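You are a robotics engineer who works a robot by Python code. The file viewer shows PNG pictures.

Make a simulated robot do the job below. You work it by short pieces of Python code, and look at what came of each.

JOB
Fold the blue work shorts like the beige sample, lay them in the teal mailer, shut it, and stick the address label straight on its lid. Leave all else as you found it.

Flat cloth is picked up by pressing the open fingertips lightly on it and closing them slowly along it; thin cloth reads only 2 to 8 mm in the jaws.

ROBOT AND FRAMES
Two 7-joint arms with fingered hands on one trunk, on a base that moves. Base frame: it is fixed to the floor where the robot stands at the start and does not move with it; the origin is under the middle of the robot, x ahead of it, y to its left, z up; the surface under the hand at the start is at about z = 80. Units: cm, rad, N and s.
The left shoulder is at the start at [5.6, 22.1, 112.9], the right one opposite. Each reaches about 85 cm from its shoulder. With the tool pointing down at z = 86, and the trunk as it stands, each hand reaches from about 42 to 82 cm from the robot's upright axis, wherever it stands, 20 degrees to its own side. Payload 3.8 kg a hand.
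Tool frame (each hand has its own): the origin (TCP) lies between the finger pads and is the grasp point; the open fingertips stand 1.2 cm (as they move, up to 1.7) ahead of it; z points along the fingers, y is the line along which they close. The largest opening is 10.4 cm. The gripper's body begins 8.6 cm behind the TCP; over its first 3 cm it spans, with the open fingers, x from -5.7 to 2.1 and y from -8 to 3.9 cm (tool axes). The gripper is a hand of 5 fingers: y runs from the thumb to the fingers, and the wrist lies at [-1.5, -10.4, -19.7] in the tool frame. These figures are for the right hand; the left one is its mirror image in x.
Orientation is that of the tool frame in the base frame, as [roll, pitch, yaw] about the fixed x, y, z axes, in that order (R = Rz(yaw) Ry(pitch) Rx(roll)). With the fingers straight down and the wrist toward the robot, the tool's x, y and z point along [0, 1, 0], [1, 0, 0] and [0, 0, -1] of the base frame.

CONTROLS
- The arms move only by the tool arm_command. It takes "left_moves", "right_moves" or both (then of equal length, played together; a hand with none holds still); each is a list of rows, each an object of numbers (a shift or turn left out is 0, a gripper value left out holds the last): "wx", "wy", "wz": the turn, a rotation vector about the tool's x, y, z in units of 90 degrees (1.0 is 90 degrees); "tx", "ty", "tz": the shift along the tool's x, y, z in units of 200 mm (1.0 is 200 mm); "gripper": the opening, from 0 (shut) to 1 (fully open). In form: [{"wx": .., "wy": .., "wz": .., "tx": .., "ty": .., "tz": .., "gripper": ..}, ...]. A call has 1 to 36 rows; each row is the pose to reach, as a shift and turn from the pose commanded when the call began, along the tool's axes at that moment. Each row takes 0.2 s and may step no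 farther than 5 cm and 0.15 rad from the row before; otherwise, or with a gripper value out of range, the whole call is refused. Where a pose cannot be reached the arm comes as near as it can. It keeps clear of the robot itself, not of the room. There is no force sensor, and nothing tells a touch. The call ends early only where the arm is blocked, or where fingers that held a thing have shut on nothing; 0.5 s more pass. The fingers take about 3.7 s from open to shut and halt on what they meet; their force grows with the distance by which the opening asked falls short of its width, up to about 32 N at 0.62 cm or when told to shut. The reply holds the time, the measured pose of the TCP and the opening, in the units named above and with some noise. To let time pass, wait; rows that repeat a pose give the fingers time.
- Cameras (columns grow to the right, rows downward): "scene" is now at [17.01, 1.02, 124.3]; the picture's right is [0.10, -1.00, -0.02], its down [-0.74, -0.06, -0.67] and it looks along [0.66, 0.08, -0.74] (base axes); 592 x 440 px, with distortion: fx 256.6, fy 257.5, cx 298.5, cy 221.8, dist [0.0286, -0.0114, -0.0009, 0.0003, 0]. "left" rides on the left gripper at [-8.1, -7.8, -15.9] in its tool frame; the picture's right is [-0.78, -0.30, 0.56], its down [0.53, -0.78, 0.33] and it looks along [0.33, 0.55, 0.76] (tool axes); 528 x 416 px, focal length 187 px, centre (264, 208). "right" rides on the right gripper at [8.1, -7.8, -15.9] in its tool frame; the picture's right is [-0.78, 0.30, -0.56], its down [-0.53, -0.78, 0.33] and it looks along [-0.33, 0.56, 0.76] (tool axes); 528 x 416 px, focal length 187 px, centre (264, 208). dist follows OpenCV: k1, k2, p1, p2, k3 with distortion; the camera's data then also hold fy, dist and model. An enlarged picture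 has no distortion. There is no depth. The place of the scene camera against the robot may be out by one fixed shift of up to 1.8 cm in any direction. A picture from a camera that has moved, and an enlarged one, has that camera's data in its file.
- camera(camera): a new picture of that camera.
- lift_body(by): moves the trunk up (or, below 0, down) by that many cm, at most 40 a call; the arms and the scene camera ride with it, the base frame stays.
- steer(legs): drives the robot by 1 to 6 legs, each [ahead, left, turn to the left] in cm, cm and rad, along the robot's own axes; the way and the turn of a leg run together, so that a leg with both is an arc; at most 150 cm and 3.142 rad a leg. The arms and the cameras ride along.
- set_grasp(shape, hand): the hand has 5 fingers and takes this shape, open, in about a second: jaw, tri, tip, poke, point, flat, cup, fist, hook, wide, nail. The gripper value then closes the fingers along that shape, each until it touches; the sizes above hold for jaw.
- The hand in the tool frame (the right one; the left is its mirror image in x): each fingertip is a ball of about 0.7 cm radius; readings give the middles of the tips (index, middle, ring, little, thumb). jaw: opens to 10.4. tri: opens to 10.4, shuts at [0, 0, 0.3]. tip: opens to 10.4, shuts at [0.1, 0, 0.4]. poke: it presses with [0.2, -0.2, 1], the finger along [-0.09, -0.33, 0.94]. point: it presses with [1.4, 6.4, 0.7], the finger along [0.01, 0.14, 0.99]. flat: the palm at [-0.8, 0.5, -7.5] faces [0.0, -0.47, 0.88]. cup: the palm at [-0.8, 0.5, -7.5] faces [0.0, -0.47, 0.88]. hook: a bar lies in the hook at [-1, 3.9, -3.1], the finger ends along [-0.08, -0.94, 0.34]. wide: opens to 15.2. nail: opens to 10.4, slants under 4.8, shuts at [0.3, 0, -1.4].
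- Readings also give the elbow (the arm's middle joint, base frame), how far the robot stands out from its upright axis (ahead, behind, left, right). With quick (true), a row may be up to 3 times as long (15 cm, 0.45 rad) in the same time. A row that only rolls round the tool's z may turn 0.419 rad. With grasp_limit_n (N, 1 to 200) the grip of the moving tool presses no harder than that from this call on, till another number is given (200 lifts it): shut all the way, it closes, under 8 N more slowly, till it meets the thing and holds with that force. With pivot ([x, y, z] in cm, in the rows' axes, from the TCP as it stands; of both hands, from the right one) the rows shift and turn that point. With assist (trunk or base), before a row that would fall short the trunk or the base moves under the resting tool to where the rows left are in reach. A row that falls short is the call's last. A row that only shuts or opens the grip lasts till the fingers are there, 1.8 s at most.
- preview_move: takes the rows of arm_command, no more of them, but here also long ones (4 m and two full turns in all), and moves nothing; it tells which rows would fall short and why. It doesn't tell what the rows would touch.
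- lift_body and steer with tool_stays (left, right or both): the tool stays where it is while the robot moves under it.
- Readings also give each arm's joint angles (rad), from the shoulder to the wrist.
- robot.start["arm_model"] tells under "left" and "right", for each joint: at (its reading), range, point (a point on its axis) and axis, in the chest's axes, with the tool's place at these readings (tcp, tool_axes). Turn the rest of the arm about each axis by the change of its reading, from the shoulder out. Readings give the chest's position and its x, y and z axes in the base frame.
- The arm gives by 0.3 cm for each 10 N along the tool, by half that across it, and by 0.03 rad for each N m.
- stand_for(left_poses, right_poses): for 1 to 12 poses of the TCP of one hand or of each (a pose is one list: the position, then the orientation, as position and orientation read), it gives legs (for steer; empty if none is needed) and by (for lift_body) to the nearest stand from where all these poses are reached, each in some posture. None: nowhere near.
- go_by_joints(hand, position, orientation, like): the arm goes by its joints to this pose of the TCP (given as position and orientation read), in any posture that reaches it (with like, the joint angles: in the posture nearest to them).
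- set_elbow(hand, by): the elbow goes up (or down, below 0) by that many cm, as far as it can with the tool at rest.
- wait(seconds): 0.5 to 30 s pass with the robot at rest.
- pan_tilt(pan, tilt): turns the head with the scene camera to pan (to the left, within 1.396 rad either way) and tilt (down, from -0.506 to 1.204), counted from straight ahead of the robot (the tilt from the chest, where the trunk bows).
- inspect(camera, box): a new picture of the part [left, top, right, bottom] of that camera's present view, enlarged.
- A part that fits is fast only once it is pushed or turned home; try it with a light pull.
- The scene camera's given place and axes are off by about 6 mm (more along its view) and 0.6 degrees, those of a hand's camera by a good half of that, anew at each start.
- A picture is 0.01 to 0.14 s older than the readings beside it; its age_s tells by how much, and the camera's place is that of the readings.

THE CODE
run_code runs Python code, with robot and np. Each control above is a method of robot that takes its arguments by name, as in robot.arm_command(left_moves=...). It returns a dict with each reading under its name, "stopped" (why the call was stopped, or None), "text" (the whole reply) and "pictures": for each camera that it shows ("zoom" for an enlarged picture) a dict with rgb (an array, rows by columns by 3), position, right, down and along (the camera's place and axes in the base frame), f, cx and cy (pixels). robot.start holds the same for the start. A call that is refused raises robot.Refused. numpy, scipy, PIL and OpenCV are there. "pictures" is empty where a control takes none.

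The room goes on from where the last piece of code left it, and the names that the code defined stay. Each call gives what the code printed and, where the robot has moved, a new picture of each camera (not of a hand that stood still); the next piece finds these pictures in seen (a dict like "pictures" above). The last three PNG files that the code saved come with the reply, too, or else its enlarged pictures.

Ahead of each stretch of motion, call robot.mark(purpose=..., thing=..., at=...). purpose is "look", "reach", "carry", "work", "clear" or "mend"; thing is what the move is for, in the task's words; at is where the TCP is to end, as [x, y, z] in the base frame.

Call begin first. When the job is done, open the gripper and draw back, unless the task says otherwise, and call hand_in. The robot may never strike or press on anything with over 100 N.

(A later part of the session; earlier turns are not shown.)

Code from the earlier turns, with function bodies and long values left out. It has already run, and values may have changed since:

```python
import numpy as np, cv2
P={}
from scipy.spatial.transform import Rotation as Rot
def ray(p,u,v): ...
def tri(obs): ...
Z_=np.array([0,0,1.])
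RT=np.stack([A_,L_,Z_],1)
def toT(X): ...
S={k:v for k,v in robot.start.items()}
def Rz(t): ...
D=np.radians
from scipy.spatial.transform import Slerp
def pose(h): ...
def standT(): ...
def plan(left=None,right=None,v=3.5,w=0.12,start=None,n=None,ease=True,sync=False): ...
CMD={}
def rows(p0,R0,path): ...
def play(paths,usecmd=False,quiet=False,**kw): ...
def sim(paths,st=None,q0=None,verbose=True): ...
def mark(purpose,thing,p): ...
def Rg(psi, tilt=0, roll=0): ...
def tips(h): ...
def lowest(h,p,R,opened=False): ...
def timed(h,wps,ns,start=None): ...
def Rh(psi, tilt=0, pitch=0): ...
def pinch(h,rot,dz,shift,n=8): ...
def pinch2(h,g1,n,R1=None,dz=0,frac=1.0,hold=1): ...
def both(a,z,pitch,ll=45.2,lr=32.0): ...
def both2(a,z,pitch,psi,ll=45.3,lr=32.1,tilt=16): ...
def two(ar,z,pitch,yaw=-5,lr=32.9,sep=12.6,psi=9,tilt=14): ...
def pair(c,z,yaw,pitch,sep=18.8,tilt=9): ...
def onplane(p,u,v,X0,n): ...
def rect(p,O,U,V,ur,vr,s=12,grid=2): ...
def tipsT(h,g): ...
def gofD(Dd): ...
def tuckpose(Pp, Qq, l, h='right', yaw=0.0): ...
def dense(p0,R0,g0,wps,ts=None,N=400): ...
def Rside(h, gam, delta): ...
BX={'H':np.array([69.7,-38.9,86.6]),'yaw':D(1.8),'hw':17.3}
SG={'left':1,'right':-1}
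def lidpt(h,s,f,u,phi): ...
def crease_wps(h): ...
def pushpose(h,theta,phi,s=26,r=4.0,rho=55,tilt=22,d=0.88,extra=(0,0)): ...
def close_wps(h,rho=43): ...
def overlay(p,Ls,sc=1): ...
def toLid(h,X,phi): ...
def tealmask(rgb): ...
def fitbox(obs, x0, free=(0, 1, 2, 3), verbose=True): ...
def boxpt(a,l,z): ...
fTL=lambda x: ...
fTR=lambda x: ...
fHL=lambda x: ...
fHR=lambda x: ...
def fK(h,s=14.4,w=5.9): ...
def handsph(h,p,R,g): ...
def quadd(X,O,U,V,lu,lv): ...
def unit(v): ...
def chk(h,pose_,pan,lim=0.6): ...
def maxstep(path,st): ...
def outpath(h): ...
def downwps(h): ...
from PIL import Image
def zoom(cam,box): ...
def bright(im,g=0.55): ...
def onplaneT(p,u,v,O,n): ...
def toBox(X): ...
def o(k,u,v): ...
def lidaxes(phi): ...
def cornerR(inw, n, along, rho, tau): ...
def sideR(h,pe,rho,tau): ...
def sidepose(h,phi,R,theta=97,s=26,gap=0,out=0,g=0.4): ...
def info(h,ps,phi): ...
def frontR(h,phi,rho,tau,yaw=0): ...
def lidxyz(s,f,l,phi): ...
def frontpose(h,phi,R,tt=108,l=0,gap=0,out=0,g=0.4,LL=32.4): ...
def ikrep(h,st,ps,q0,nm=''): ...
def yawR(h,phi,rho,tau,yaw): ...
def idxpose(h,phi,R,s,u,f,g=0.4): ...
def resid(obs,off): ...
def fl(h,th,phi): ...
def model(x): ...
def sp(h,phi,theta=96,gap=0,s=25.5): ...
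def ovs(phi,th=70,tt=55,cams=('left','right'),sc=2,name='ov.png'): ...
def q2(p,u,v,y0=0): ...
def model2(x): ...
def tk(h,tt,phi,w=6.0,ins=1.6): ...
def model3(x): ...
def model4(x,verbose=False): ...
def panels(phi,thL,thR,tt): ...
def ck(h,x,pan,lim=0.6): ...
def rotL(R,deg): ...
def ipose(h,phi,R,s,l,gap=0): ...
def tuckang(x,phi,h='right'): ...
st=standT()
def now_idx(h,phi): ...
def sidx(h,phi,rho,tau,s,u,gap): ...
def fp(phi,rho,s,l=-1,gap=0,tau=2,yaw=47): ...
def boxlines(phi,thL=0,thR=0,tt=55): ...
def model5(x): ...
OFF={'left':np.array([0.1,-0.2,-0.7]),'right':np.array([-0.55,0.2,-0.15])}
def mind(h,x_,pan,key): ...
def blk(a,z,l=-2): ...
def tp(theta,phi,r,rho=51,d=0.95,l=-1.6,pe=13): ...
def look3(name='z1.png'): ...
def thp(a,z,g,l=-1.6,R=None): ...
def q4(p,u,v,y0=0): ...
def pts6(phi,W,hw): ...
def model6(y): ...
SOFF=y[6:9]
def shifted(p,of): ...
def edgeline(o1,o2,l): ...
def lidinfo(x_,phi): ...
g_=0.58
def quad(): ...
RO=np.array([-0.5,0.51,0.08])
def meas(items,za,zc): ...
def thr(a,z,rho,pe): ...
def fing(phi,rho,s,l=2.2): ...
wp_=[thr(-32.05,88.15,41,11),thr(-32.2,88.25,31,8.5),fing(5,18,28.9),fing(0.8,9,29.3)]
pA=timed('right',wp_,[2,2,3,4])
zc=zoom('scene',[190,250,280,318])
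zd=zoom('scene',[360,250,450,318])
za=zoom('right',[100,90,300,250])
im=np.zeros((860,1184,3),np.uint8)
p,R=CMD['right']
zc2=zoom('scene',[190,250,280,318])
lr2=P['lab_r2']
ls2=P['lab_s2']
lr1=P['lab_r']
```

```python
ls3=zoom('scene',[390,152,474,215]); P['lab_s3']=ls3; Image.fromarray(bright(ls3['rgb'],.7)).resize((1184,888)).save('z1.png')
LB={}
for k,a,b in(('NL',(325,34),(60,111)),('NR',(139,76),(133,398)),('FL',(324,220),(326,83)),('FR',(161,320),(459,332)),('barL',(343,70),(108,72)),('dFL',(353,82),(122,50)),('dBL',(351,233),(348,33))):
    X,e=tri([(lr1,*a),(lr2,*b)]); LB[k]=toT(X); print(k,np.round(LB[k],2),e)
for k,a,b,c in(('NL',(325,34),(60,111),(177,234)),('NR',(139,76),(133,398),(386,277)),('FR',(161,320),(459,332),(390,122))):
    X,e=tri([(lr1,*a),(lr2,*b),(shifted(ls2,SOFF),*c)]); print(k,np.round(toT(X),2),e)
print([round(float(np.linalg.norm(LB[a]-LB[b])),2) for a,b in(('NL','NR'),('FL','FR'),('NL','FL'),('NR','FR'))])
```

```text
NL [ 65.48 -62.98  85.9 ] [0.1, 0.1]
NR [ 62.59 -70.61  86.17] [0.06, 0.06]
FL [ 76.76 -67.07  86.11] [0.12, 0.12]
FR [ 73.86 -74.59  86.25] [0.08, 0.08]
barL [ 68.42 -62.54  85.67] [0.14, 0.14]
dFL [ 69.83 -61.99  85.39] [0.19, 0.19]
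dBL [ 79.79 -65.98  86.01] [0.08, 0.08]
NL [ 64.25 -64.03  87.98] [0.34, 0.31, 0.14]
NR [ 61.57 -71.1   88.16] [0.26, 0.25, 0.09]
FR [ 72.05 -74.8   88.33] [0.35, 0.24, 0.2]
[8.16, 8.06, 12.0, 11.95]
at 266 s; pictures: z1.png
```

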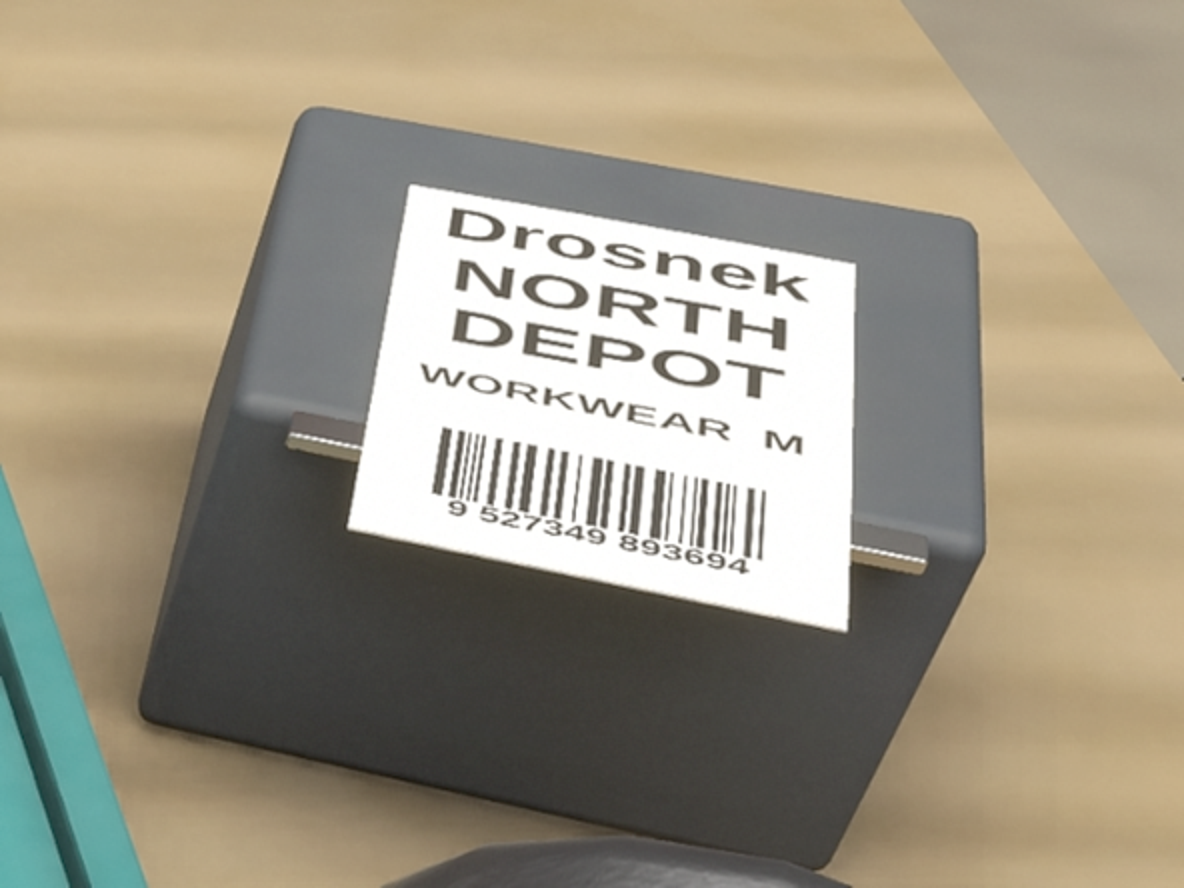

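```python
l3=shifted(ls3,SOFF); r1s=shifted(lr1,RO); r2s=shifted(lr2,RO)
h2=lambda u,v:(l3,(u+0.5)/2-0.5,(v+0.5)/2-0.5)
LB={}
for k,a,b,c in(('NL',(325,34),(60,111),(347,528)),('NR',(139,76),(133,398),(847,632)),('FL',(324,220),(326,83),(409,184)),('FR',(161,320),(459,332),(856,263)),('barL',(343,70),(108,72),(287,437)),('dFL',(353,82),(122,50),(237,402)),('dBL',(351,233),(348,33),(303,108))):
    X,e=tri([(r1s,*a),(r2s,*b),h2(*c)]); LB[k]=toT(X); print(k,np.round(LB[k],2),e)
print([round(float(np.linalg.norm(LB[a]-LB[b])),2) for a,b in(('NL','NR'),('FL','FR'),('NL','FL'),('NR','FR'))])
for k,c in(('botL',(143,717)),('botR',(825,868))): print(k,np.round(onplaneT(*h2(*c),np.array([0,0,80.1]),Z_),2))
U=unit((LB['FL']+LB['FR']-LB['NL']-LB['NR'])*[1,1,0]); V=np.cross(Z_,U); NM=(LB['NL']+LB['NR'])/2
print('heading',np.degrees(np.arctan2(U[1],U[0])),np.degrees(np.arctan2(*( (LB['NR']-LB['NL']+LB['FR']-LB['FL'])[:2]*[1,-1]))),'near mid',NM,'bar',(LB['barL']-NM)@U,'face',(LB['dFL']-NM)@U)
def labR(U,delta,tau): return cornerR(U,-Z_,np.cross(Z_,U),90-delta,tau)
def panels0():
    o_=panels(0,90,90,90); o_={k:o_[k] for k in('lid','wallleft','wallright','front','back')}
    O=NM+3.6*U-6.6*V; O[2]=80; o_['dface']=(O,V,Z_,13.2,8); o_['dtop']=(O+8*Z_,V,U,13.2,10); return o_
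for de,ta in((25,30),(30,20),(30,28),(35,20),(35,10)):
    R=labR(U,de,ta)
    for back in(0,5):
        x_=(NM+(1.4-back)*U+OFF['right'],R,0.3)
        ikrep('right',st,x_,[0.6,0.4,-0.5,1.5,0.3,-0.8,0.3],f'{de} {ta} {back} {ck("right",x_,panels0(),2.0)} cam{np.round(x_[0]+R@[8.1,-7.8,-15.9],1)} wrist{np.round(x_[0]+R@[-1.5,-10.4,-19.7],1)}')
```

```text
NL [ 65.   -64.32  87.48] [0.28, 0.26, 0.12]
NR [ 62.27 -71.52  87.67] [0.2, 0.22, 0.06]
FL [ 75.78 -68.12  87.59] [0.3, 0.24, 0.2]
FR [ 72.91 -75.27  87.84] [0.28, 0.2, 0.16]
barL [ 67.68 -63.98  87.42] [0.32, 0.29, 0.15]
dFL [ 68.98 -63.48  87.21] [0.36, 0.33, 0.19]
dBL [ 78.91 -67.    87.31] [0.3, 0.18, 0.26]
[7.7, 7.71, 11.43, 11.28]
botL [ 69.08 -63.59  80.1 ]
botR [ 65.18 -74.93  80.1 ]
heading -19.416245550241673 -21.31791227546154 near mid [ 63.635 -67.92   87.575] bar 2.505186018492209 face 3.5650387108379378
25 30 0 [('lid', 'cam', 1.36), ('wallright', 'cam', 0.81), ('dface', 'ring0', 0.21), ('dtop', 'ring0', 0.21), ('table', 'wrist', 0.24)] cam[ 45.8 -62.6  87.9] wrist[ 42.6 -72.3  84.9] right 0.01 m0.70 [0.5, 0.3, -0.2, 1.3, 0.2, 0.2, 0.4] el[10.0, -73.0, 87.0]
25 30 5 [('lid', 'cam', -0.33), ('wallright', 'cam', -0.81), ('front', 'cam', 1.08), ('table', 'wrist', 0.24)] cam[ 41.  -60.9  87.9] wrist[ 37.9 -70.7  84.9] right 0.00 m0.66 [0.3, 0.3, -0.1, 1.5, 0.1, 0.2, 0.4] el[5.0, -71.0, 85.0]
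30 20 0 [('lid', 'cam', 0.02), ('wallright', 'cam', -0.13), ('dface', 'ring0', 0.25), ('dtop', 'ring0', 0.25)] cam[ 47.  -59.7  89.5] wrist[ 42.1 -69.   87.4] right 0.00 m0.48 [0.4, 0.1, -0.0, 1.4, -0.3, 0.0, 0.5] el[9.0, -67.0, 86.0]
30 20 5 [('lid', 'cam', -0.37), ('wallright', 'cam', -0.15)] cam[ 42.3 -58.1  89.5] wrist[ 37.4 -67.3  87.4] right 0.01 m0.46 [0.3, 0.1, -0.0, 1.6, -0.4, -0.0, 0.6] el[5.0, -66.0, 84.0]
30 28 0 [('lid', 'cam', 1.61), ('wallright', 'cam', 1.21), ('dface', 'ring0', 0.05), ('dtop', 'ring0', 0.05)] cam[ 46.1 -62.   89.6] wrist[ 42.4 -71.6  86.8] right 0.00 m0.67 [0.5, 0.3, -0.2, 1.4, 0.1, 0.1, 0.4] el[9.0, -72.0, 87.0]
30 28 5 [('lid', 'cam', 0.34), ('wallright', 'cam', 0.12), ('front', 'cam', 1.94)] cam[ 41.3 -60.4  89.6] wrist[ 37.6 -70.   86.8] right 0.01 m0.64 [0.3, 0.2, -0.1, 1.6, 0.0, 0.0, 0.5] el[5.0, -71.0, 85.0]
35 20 0 [('lid', 'cam', 1.58), ('wallright', 'cam', 1.51), ('dface', 'ring0', 0.06), ('dtop', 'ring0', 0.06)] cam[ 47.2 -59.8  91.2] wrist[ 42.2 -69.   89.2] right 0.00 m0.53 [0.5, 0.1, -0.1, 1.5, -0.2, -0.1, 0.6] el[9.0, -68.0, 86.0]
35 20 5 [('lid', 'cam', 1.29), ('wallright', 'cam', 1.46)] cam[ 42.5 -58.2  91.2] wrist[ 37.5 -67.3  89.2] right 0.00 m0.53 [0.3, 0.1, -0.1, 1.7, -0.3, -0.2, 0.6] el[5.0, -68.0, 84.0]
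35 10 0 [('lid', 'cam', 0.92), ('wallright', 'cam', 1.33), ('dface', 'middle0', 0.35), ('dtop', 'middle0', 0.35)] cam[ 48.7 -57.1  90.8] wrist[ 42.4 -65.6  89.9] right 0.01 m0.36 [0.4, -0.0, -0.0, 1.5, -0.7, -0.2, 0.7] el[10.0, -63.0, 86.0]
35 10 5 [('lid', 'cam', 0.92), ('wallright', 'wrist', 0.92), ('front', 'wrist', 0.89)] cam[ 44.  -55.5  90.8] wrist[ 37.6 -63.9  89.9] right 0.01 m0.38 [0.3, -0.0, -0.1, 1.7, -0.7, -0.3, 0.8] el[5.0, -63.0, 84.0]
at 266 s; pictures: none, as the robot has not moved
```

```python
HD=8; DE=35
RL=Rh(HD,0,90-DE); print(np.round(RL,2))
def Rhd(hd,de): return Rz(D(hd))@Rh(0,0,90-de)
RL=Rhd(HD,DE); print(np.round(RL,2))
hdv=np.array([np.cos(D(HD)),np.sin(D(HD)),0])
PG=NM+1.45*U+OFF['right']+[0,0,0.15]
p,R=CMD['right']; Sm=Slerp([0,1],Rot.from_matrix([R,RL]))
wpR=[(p+[0,-0.5,3.5],R,0.55),(np.array([44,-53,95.5]),Sm(0.4).as_matrix(),0.45),(np.array([52,-65,94.0]),Sm(0.85).as_matrix(),0.35),(PG-4.5*hdv+[0,0,0.6],RL,0.32)]
p,R=CMD['left']; RW=Rz(BX['yaw'])@Rg(-90,18,-8)
wpL=[(p+[0.8,0,2.0],R,0.4),(p+[-0.5,1.0,6.5],R,0.3),(np.array([66,-33,95.]),Slerp([0,1],Rot.from_matrix([R,RW]))(0.5).as_matrix(),0.15),(np.array([60,-31,94.]),RW,0.0)]
pp=plan(left=wpL,right=wpR,start=CMD,v=3.3,w=0.11); print(len(pp['left'])); sim(pp)
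for h in SG:
    for x_ in pp[h]: print(h,np.round(x_[0],1),round(x_[2],2),ck(h,x_,panels0(),1.5))
print(ck('right',(PG,RL,0.32),panels0(),2.5))
print(robot.preview_move(left_moves=rows(*CMD['left'],pp['left']),right_moves=rows(*CMD['right'],pp['right']))['text'][:100])
```

```text
[[-0.08  0.57  0.82]
 [ 0.99  0.14  0.  ]
 [-0.11  0.81 -0.57]]
[[-0.14  0.57  0.81]
 [ 0.99  0.08  0.11]
 [ 0.    0.82 -0.57]]
16
worst {'left': 0.01, 'right': 0.01} margin {'left': 0.57, 'right': 0.18} clear 12.7 elbow z {'left': 102, 'right': 90} {'left': [1.18, 0.63, -0.7, 1.33, 1.53, -1.27, -1.13], 'right': [0.41, 0.6, -0.35, 1.66, -0.32, -0.14, 0.95]}
left [ 72.5 -39.4  85.7] 0.4 [('lid', 'thumb1', 0.09), ('back', 'thumb1', 0.02)]
left [ 73.  -39.4  86.8] 0.4 [('lid', 'index1', 1.11), ('back', 'index1', 1.03)]
left [ 72.9 -39.3  88.5] 0.37 []
left [ 72.5 -39.   90.1] 0.34 []
left [ 72.  -38.6  91.3] 0.31 []
left [ 71.4 -38.2  92.1] 0.29 []
left [ 70.6 -37.3  93. ] 0.26 []
left [ 69.6 -36.2  93.8] 0.23 []
left [ 68.6 -35.1  94.4] 0.21 []
left [ 67.4 -34.   94.8] 0.18 []
left [ 66.1 -33.   95. ] 0.15 []
left [ 64.6 -32.3  95. ] 0.11 []
left [ 63.1 -31.8  94.8] 0.07 []
left [ 61.6 -31.3  94.5] 0.04 []
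left [ 60.5 -31.1  94.2] 0.01 []
left [ 60. -31.  94.] 0.0 []
right [ 38.2 -41.7  88.5] 0.57 [('lid', 'index0', 1.05), ('front', 'thumb0', 0.94)]
right [ 38.2 -42.1  90.8] 0.55 []
right [ 38.7 -43.6  92.6] 0.53 []
right [ 40.  -46.   93.9] 0.5 []
right [ 41.4 -48.5  94.8] 0.49 []
right [ 42.9 -51.1  95.4] 0.47 []
right [ 44.4 -53.7  95.5] 0.44 []
right [ 45.9 -56.4  95.4] 0.42 []
right [ 47.4 -59.1  95.1] 0.4 []
right [ 49.  -61.6  94.8] 0.38 []
right [ 50.9 -64.   94.3] 0.36 []
right [ 53.  -65.7  93.6] 0.35 []
right [ 55.3 -67.1  92.2] 0.34 []
right [ 57.5 -68.1  90.3] 0.33 []
right [ 59.2 -68.7  88.9] 0.32 []
right [ 60.  -68.8  88.2] 0.32 []
[('lid', 'cam', 2.5), ('wallright', 'cam', 2.11), ('dface', 'middle0', 0.62), ('dtop', 'middle0', 0.62)]
every row is in reach
left fingertips at the last pose, as now bent (base frame): [[67.8, -9.6, 93.9
at 266 s; pictures: scene
```

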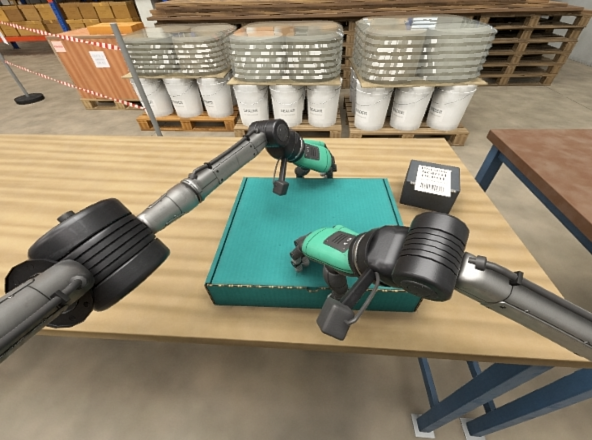

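```python
mark('reach','address label',PG)
play(pp,usecmd=True)
P['lab_r3']=zoom('right',[170,170,330,296]); Image.fromarray(bright(P['lab_r3']['rgb'],.7)).resize((1056,832)).save('z1.png')
zc=zoom('scene',[190,160,440,320]); Image.fromarray(bright(zc['rgb'],.7)).resize((1184,888)).save('z2.png')
```

```text
left [ 59.89 -30.98  94.06] w=0.0 err=[-0.11  0.02  0.06] rot=[-0.002 -0.002 -0.002] q [1.162, 0.644, -0.684, 1.354, 1.527, -1.269, -1.127]
right [ 59.9  -68.89  88.27] w=3.38 err=[-0.1  -0.06  0.09] rot=[0.003 0.001 0.001] q [0.391, 0.592, -0.335, 1.67, -0.29, -0.134, 0.916]
at 270 s; pictures: scene, right, left, z1.png, z2.png
```

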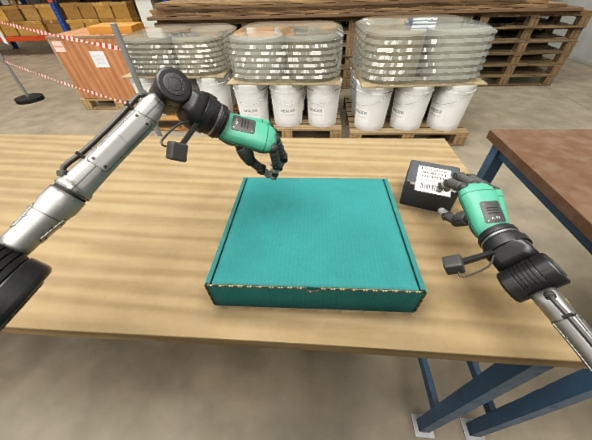

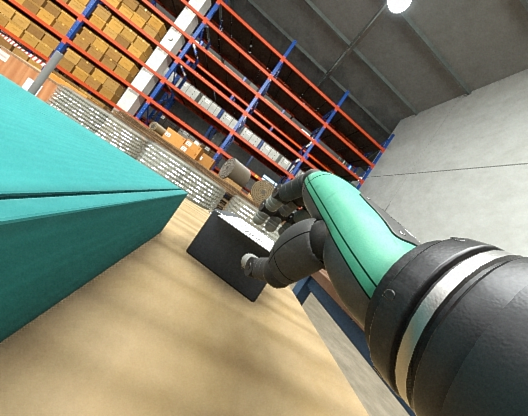

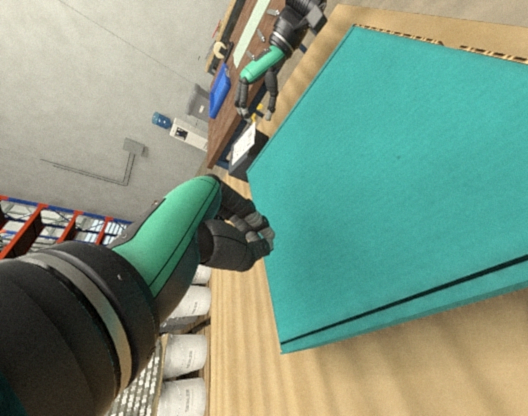

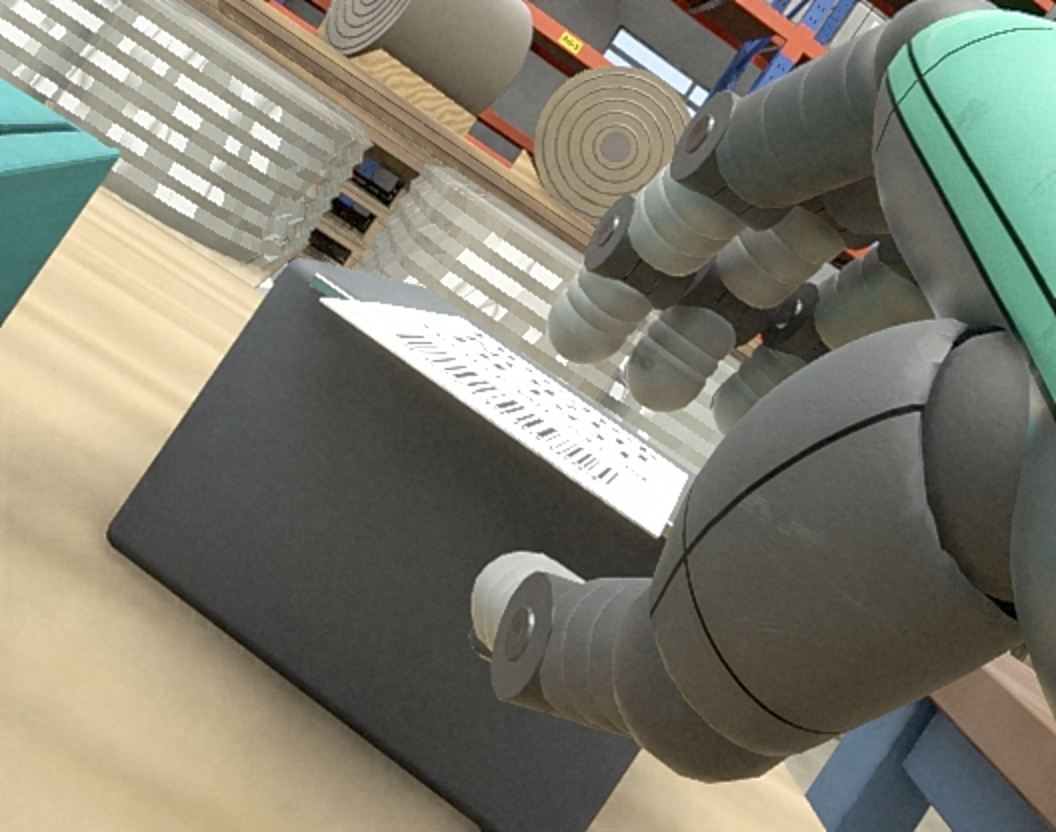

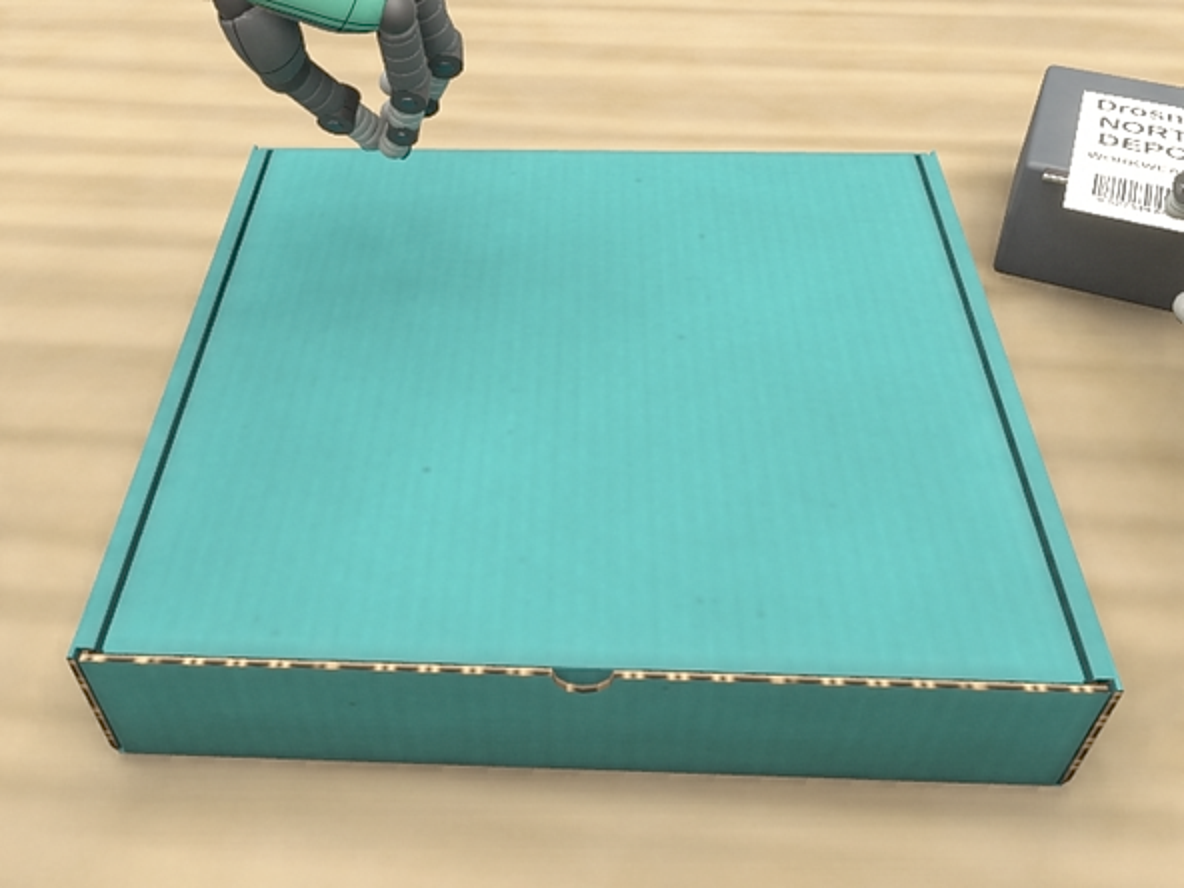

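```python
lr3=P['lab_r3']; k2=lambda u,v:(lr3,(u+0.5)/2-0.5,(v+0.5)/2-0.5)
zl=zoom('left',[215,90,305,180]); Image.fromarray(bright(zl['rgb'],.7)).resize((1056,832)).save('z1.png'); P['lab_l']=zl
pR_,RR=pose('right')
for k,t,uv in(('index',0,(593,318)),('middle',1,(672,365)),('thumb',4,(527,607))):
    X=pR_+RR@np.array(S['right_fingertips'][t]); o_,d=ray(*k2(*uv)); o_=np.array(o_)@RT; d=np.array(d)@RT
    print(k,np.round(X,2),'seen minus told',np.round(o_+d*((X-o_)@d)-X,2))
for k,a,b,c in(('NL',(320,299),(60,111),(347,528)),('NR',(658,537),(133,398),(847,632)),('FL',(457,316),(326,83),(409,184)),('FR',(690,476),(459,332),(856,263))):
    X,e=tri([k2(*a),(lr2,*b)]); print(k,np.round(toT(X),2),e)
```

```text
index [ 61.42 -68.05  89.92] seen minus told [0.12 0.52 0.33]
middle [ 61.75 -69.73  89.9 ] seen minus told [0.16 0.51 0.42]
thumb [ 58.71 -69.08  85.98] seen minus told [0.24 0.5  0.32]
NL [ 64.39 -63.67  87.7 ] [0.07, 0.07]
NR [ 61.86 -70.76  87.69] [0.03, 0.03]
FL [ 75.29 -67.33  87.67] [0.04, 0.04]
FR [ 72.63 -74.53  87.74] [0.04, 0.04]
at 270 s; pictures: z1.png
```

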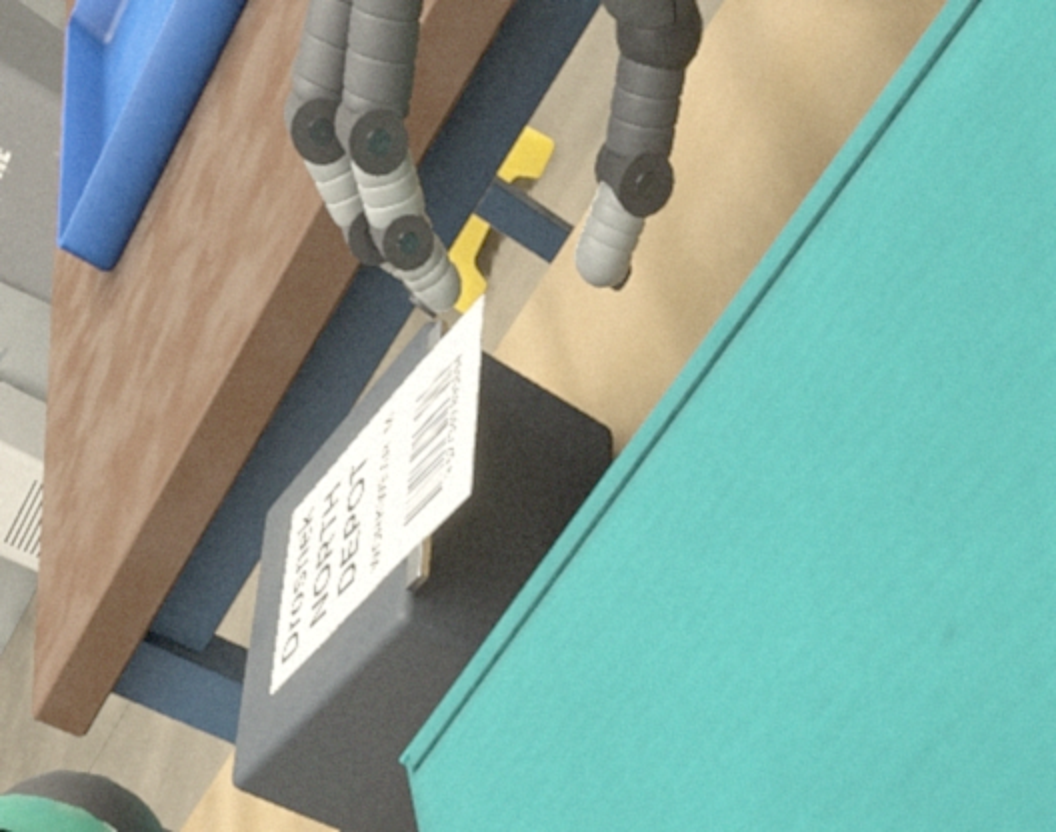

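```python
k3=lambda u,v:(zl,(u+0.5)/2-0.5,(v+0.5)/2-0.5); Ly=np.array([0,1.,0]); offs=[]
for k,t,uv in(('index',0,(438,287)),('thumb',4,(604,262))):
    X=pR_+RR@np.array(S['right_fingertips'][t]); offs.append(onplaneT(*k3(*uv),X,Ly)-X); print(k,np.round(offs[-1],2))
of=np.mean(offs,0)
for k,uv,l in(('NR',(483,297),-71.25),('NL',(470,495),-64.2)): print(k,np.round(onplaneT(*k3(*uv),np.array([0,l,0]),Ly)-of,2))
U=np.array([np.cos(D(-19.2)),np.sin(D(-19.2)),0]); V=np.cross(Z_,U); NMt=np.array([62.95,-67.7,87.35])
```

```text
index [ 1.3   0.   -1.12]
thumb [ 1.41  0.   -1.16]
NR [ 62.03 -71.25  87.5 ]
NL [ 64.45 -64.2   87.53]
at 270 s; pictures: none, as the robot has not moved
```

```python
PG=np.array([63.1,-67.7,87.85])+1.5*U
pA=timed('right',[(PG-1.5*hdv+[0,0,0.1],RL,0.3),(PG,RL,0.27)],[3,2])
mark('reach','address label',PG)
play({'right':pA},usecmd=True)
def sidepic(name='z1.png'):
    a=zoom('left',[215,90,305,180]); b=zoom('right',[170,170,330,296])
    Image.fromarray(np.hstack([bright(a['rgb'],.7),bright(b['rgb'],.7)])).resize((1584,624),Image.LANCZOS).save(name); return a,b
a,b=sidepic()
```

```text
right [ 64.48 -68.14  87.93] w=2.93 err=[-0.03  0.05  0.08] rot=[ 0.003  0.001 -0.001] q [0.555, 0.511, -0.407, 1.471, -0.288, -0.093, 0.892]
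at 271 s; pictures: scene, right, z1.png
```

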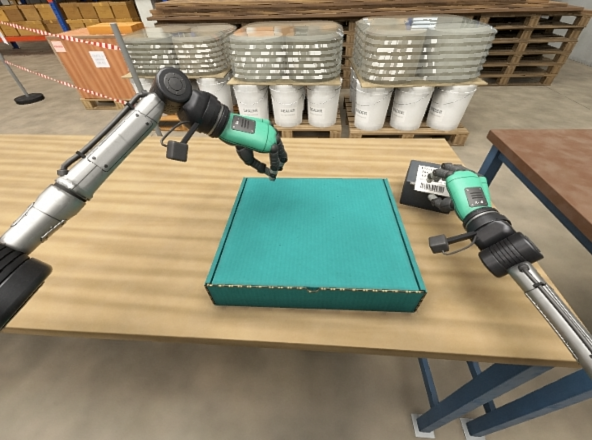

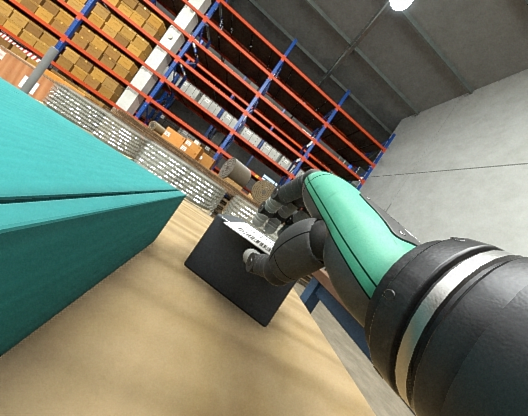

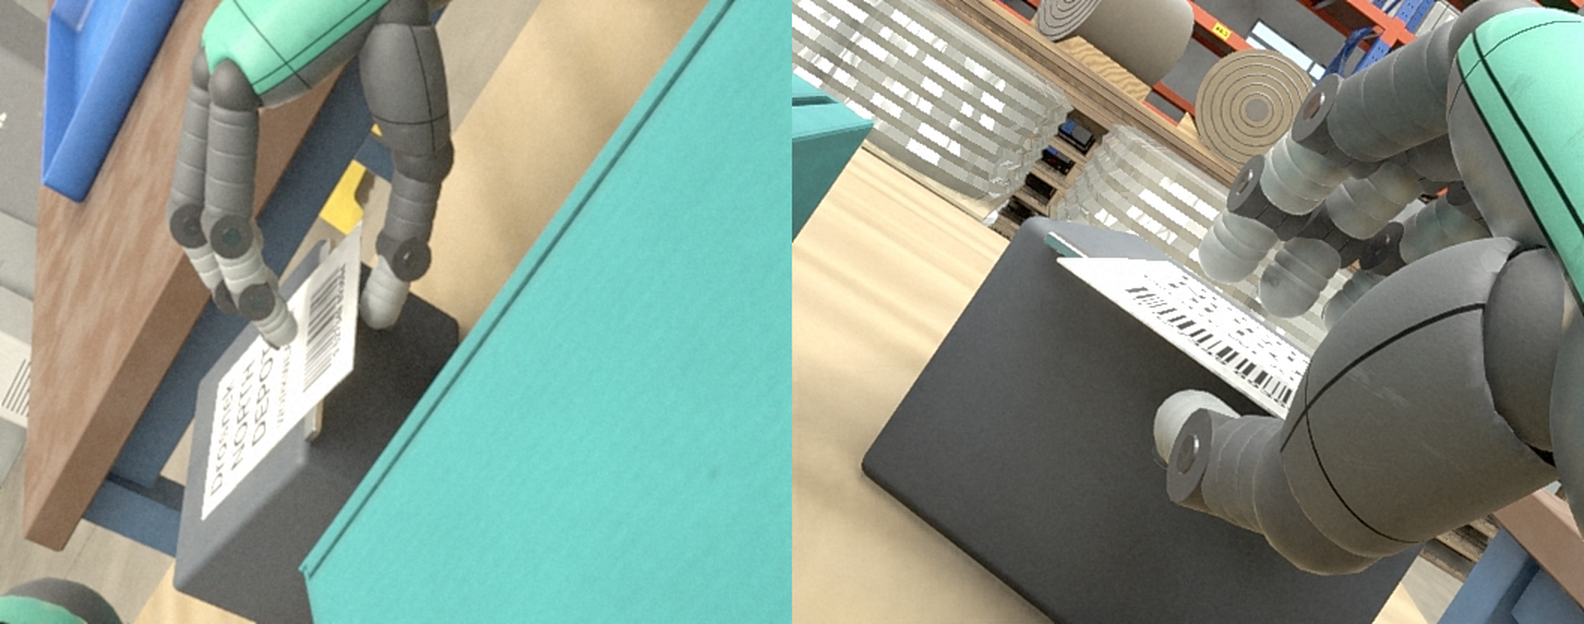

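```python
mark('work','address label, pinch its end',PG)
r=play({'right':[(PG,RL,0.0),(PG,RL,0.0)]},usecmd=True,grasp_limit_n=10); print(r['text'][:500]); print(S['right_fingertips'])
a,b=sidepic()
```

```text
right [ 64.44 -68.2   88.23] w=0.0 err=[-0.08 -0.01  0.38] rot=[ 0.001 -0.007 -0.001] q [0.555, 0.511, -0.401, 1.473, -0.29, -0.089, 0.89]
time: 273.7
left_position: [67.09, -6.78, 94.07]
left_orientation: [2.993, -0.313, 0.447]
left_gripper_width: 0.25
left_shape: jaw
left_fingertips: [[-0.46, -0.31, 0.21], [0.92, 0.03, 0.24], [2.81, 0.44, 0.0], [4.23, 0.48, -1.19], [0.28, -0.31, -0.35]]
left_joint angles: [1.164, 0.644, -0.686, 1.354, 1.527, -1.271, -1.127]
left_elbow: [26.31, 4.41, 101.8]
right_position: [85.02, -39.69, 88.23]
right_orientation: [2.175, 0.0, 2.086]
right_gripper_width: 0.0
right_shape: jaw
right_fingertips: [[0.
[[0.63, 0.61, 0.42], [-1.17, 0.54, 0.48], [-2.83, 0.11, -0.01], [-4.25, 0.14, -1.19], [-0.05, -0.74, 0.21]]
at 274 s; pictures: scene, right, z1.png
```

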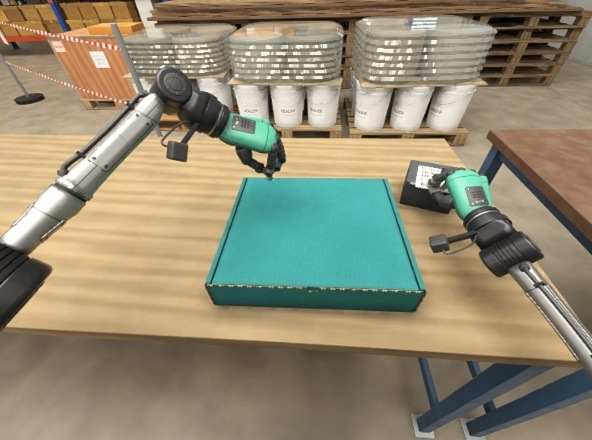

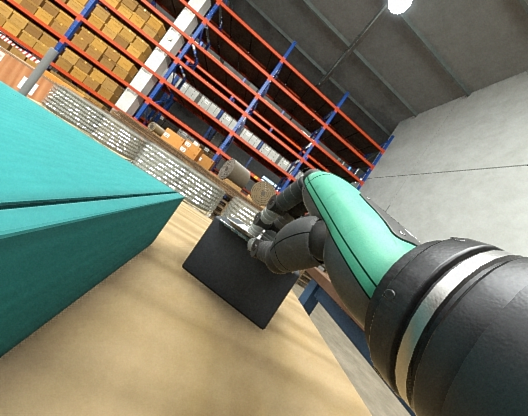

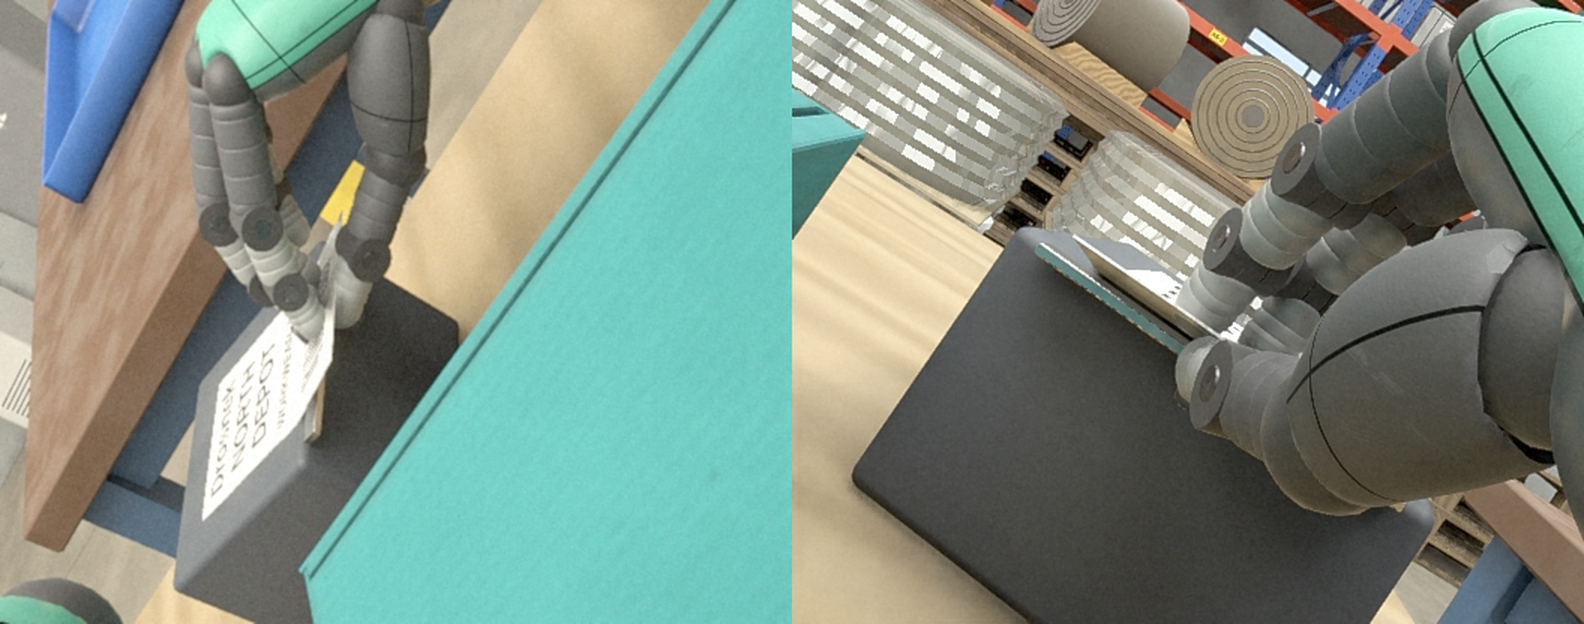

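```python
def peel(L): return (PG+[0,0,0.3]+0.29*max(L-0.6,0)*U+[0,0,0.71*L],RL,0.0)
mark('carry','address label, peel it off the dispenser',peel(12)[0])
r=play({'right':timed('right',[peel(1.5),peel(3.2),peel(5)],[2,2,2])},usecmd=True); print(S['right_fingertips'])
def sidepic(name='z1.png'):
    a=zoom('left',[190,80,300,190]); b=zoom('right',[170,170,330,296])
    Image.fromarray(np.hstack([bright(a['rgb'],.7),bright(b['rgb'],.7)])).resize((1584,624),Image.LANCZOS).save(name); return a,b
a,b=sidepic()
```

```text
right [ 65.6  -68.63  91.77] w=0.0 err=[-0.12 -0.02  0.07] rot=[ 0.004 -0.001 -0.001] q [0.656, 0.592, -0.489, 1.496, -0.199, -0.164, 0.916]
[[0.6, 0.48, 0.33], [-0.99, 0.39, 0.41], [-2.7, -0.08, 0.02], [-4.18, 0.09, -1.19], [-0.07, -0.56, 0.23]]
at 275 s; pictures: scene, right, z1.png
```

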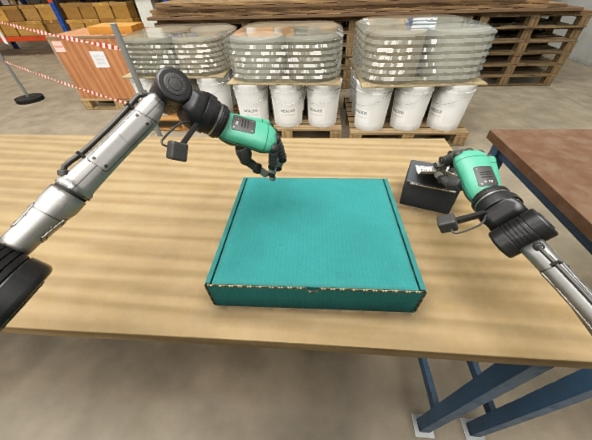

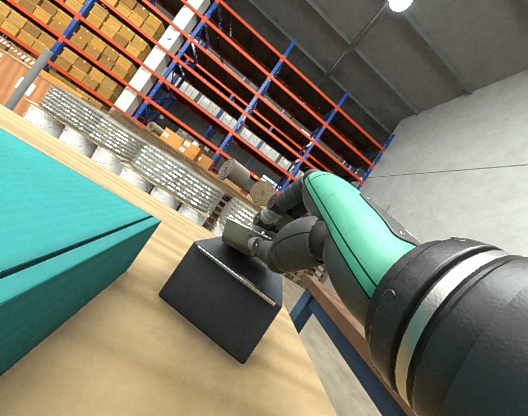

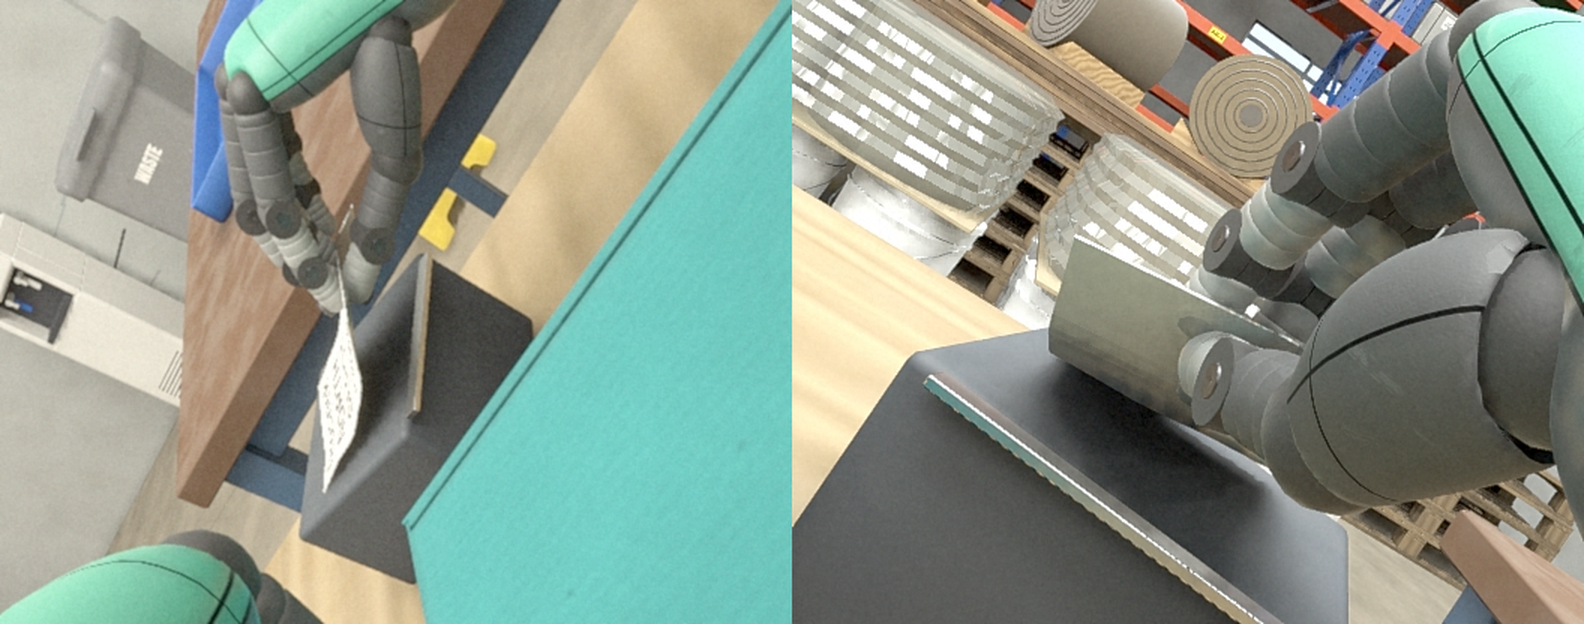

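```python
zs=shifted(zc,SOFF); s2=lambda u,v:(zs,(u+0.5)/2-0.5,(v+0.5)/2-0.5)
C_={k:onplaneT(*s2(*uv),np.array([0,0,86.75]),Z_) for k,uv in(('FL',(68,655)),('FR',(1122,690)),('BL',(255,148)),('BR',(934,153)))}
print({k:np.round(v,2) for k,v in C_.items()})
hd=lambda v:np.degrees(np.arctan2(v[1],v[0]))
print(hd(C_['BL']-C_['FL']),hd(C_['BR']-C_['FR']),hd(C_['FL']-C_['FR'])-90,hd(C_['BL']-C_['BR'])-90)
CEN=np.mean(list(C_.values()),0); print(CEN)
YB=np.mean([hd(C_['BL']-C_['FL']),hd(C_['BR']-C_['FR']),hd(C_['FL']-C_['FR'])-90,hd(C_['BL']-C_['BR'])-90])
UB=np.array([np.cos(D(YB)),np.sin(D(YB)),0]); HD2=HD+YB+19.2; RP=Rhd(HD2,DE)
PH=CEN-3.2*UB+OFF['right']; PH[2]=96.0
p,R=CMD['right']
wp_=[(p+[0.8,-0.3,4.0],RL,0.0),(np.array([63,-64,98.3]),Rhd(HD+4,DE),0.0),(np.array([55,-50,98.0]),Rhd(HD2-6,DE),0.0),(PH,RP,0.0)]
pA=plan(right=wp_,start=CMD,v=2.8,w=0.1)['right']; print(len(pA),PH,HD2)
sim({'right':pA,'left':[CMD['left']+(0.0,)]*len(pA)})
print(robot.preview_move(right_moves=rows(*CMD['right'],pA))['text'][:30])
```

```text
{'FL': array([ 37.08, -21.79,  86.75]), 'FR': array([ 37.64, -59.8 ,  86.75]), 'BL': array([ 70.26, -21.34,  86.75]), 'BR': array([ 70.94, -59.13,  86.75])}
0.7754228750507459 1.15491943720063 0.843637201426489 1.0294139216778149
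[ 53.98170188 -40.5170027   86.75      ]
16 [ 50.23214253 -40.37010565  96.        ] 28.15084835883892
worst {'right': 0.02, 'left': 0.01} margin {'right': 0.47, 'left': 0.73} clear 5.7 elbow z {'right': 89, 'left': 102} {'right': [0.6, 0.47, -0.83, 2.05, -0.28, -0.53, 0.88], 'left': [1.18, 0.63, -0.69, 1.33, 1.52, -1.27, -1.13]}
every row is in reach
right fi
at 275 s; pictures: scene
```

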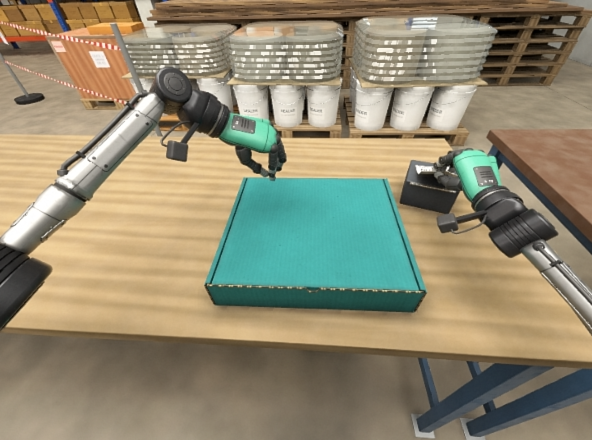

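```python
PH[2]=97.5
wp_=[(p+[0.8,-0.3,4.2],RL,0.0),(np.array([63.5,-64.5,98.6]),Rhd(HD+4,DE),0.0),(np.array([55,-50,98.6]),Rhd(HD2-6,DE),0.0),(PH,RP,0.0)]
pA=plan(right=wp_,start=CMD,v=2.8,w=0.1)['right']
mark('carry','address label',PH-[0,0,8])
r=play({'right':pA},usecmd=True); print(S['right_fingertips'])
```

```text
right [ 50.12 -40.45  97.59] w=0.0 err=[-0.11 -0.08  0.09] rot=[-0.002 -0.001  0.002] q [0.642, 0.497, -0.848, 2.082, -0.25, -0.576, 0.888]
[[0.6, 0.48, 0.33], [-0.99, 0.39, 0.41], [-2.7, -0.08, 0.02], [-4.18, 0.09, -1.19], [-0.07, -0.56, 0.23]]
at 279 s; pictures: scene, right, left
```

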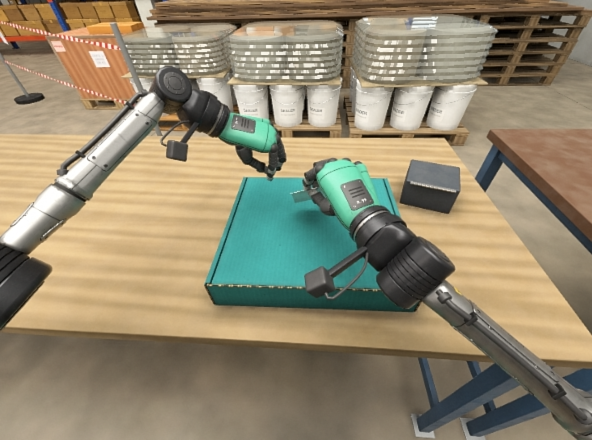

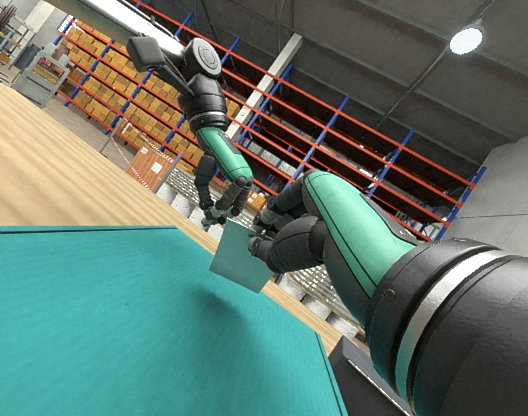

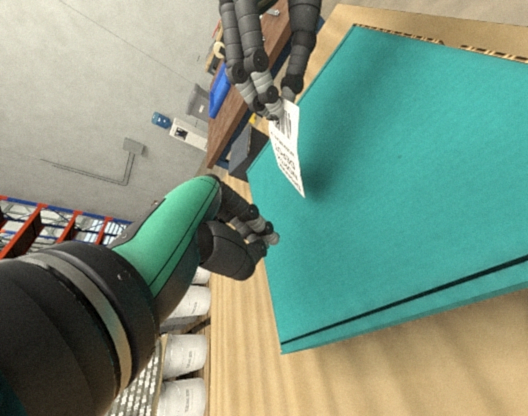

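```python
def labpics(bl=[235,85,345,205],br=[185,200,305,305],bs=[270,165,350,225]):
    a=zoom('left',bl); b=zoom('right',br); c=zoom('scene',bs)
    im=np.zeros((444,1648,3),np.uint8); im[:416,:528]=bright(a['rgb'],.8); im[:416,528:1056]=bright(b['rgb'],.7); im[:,1056:]=bright(c['rgb'],.7)
    Image.fromarray(im).save('z1.png'); return a,b,c
a,b,c=labpics()
```

```text
at 279 s; pictures: z1.png
```

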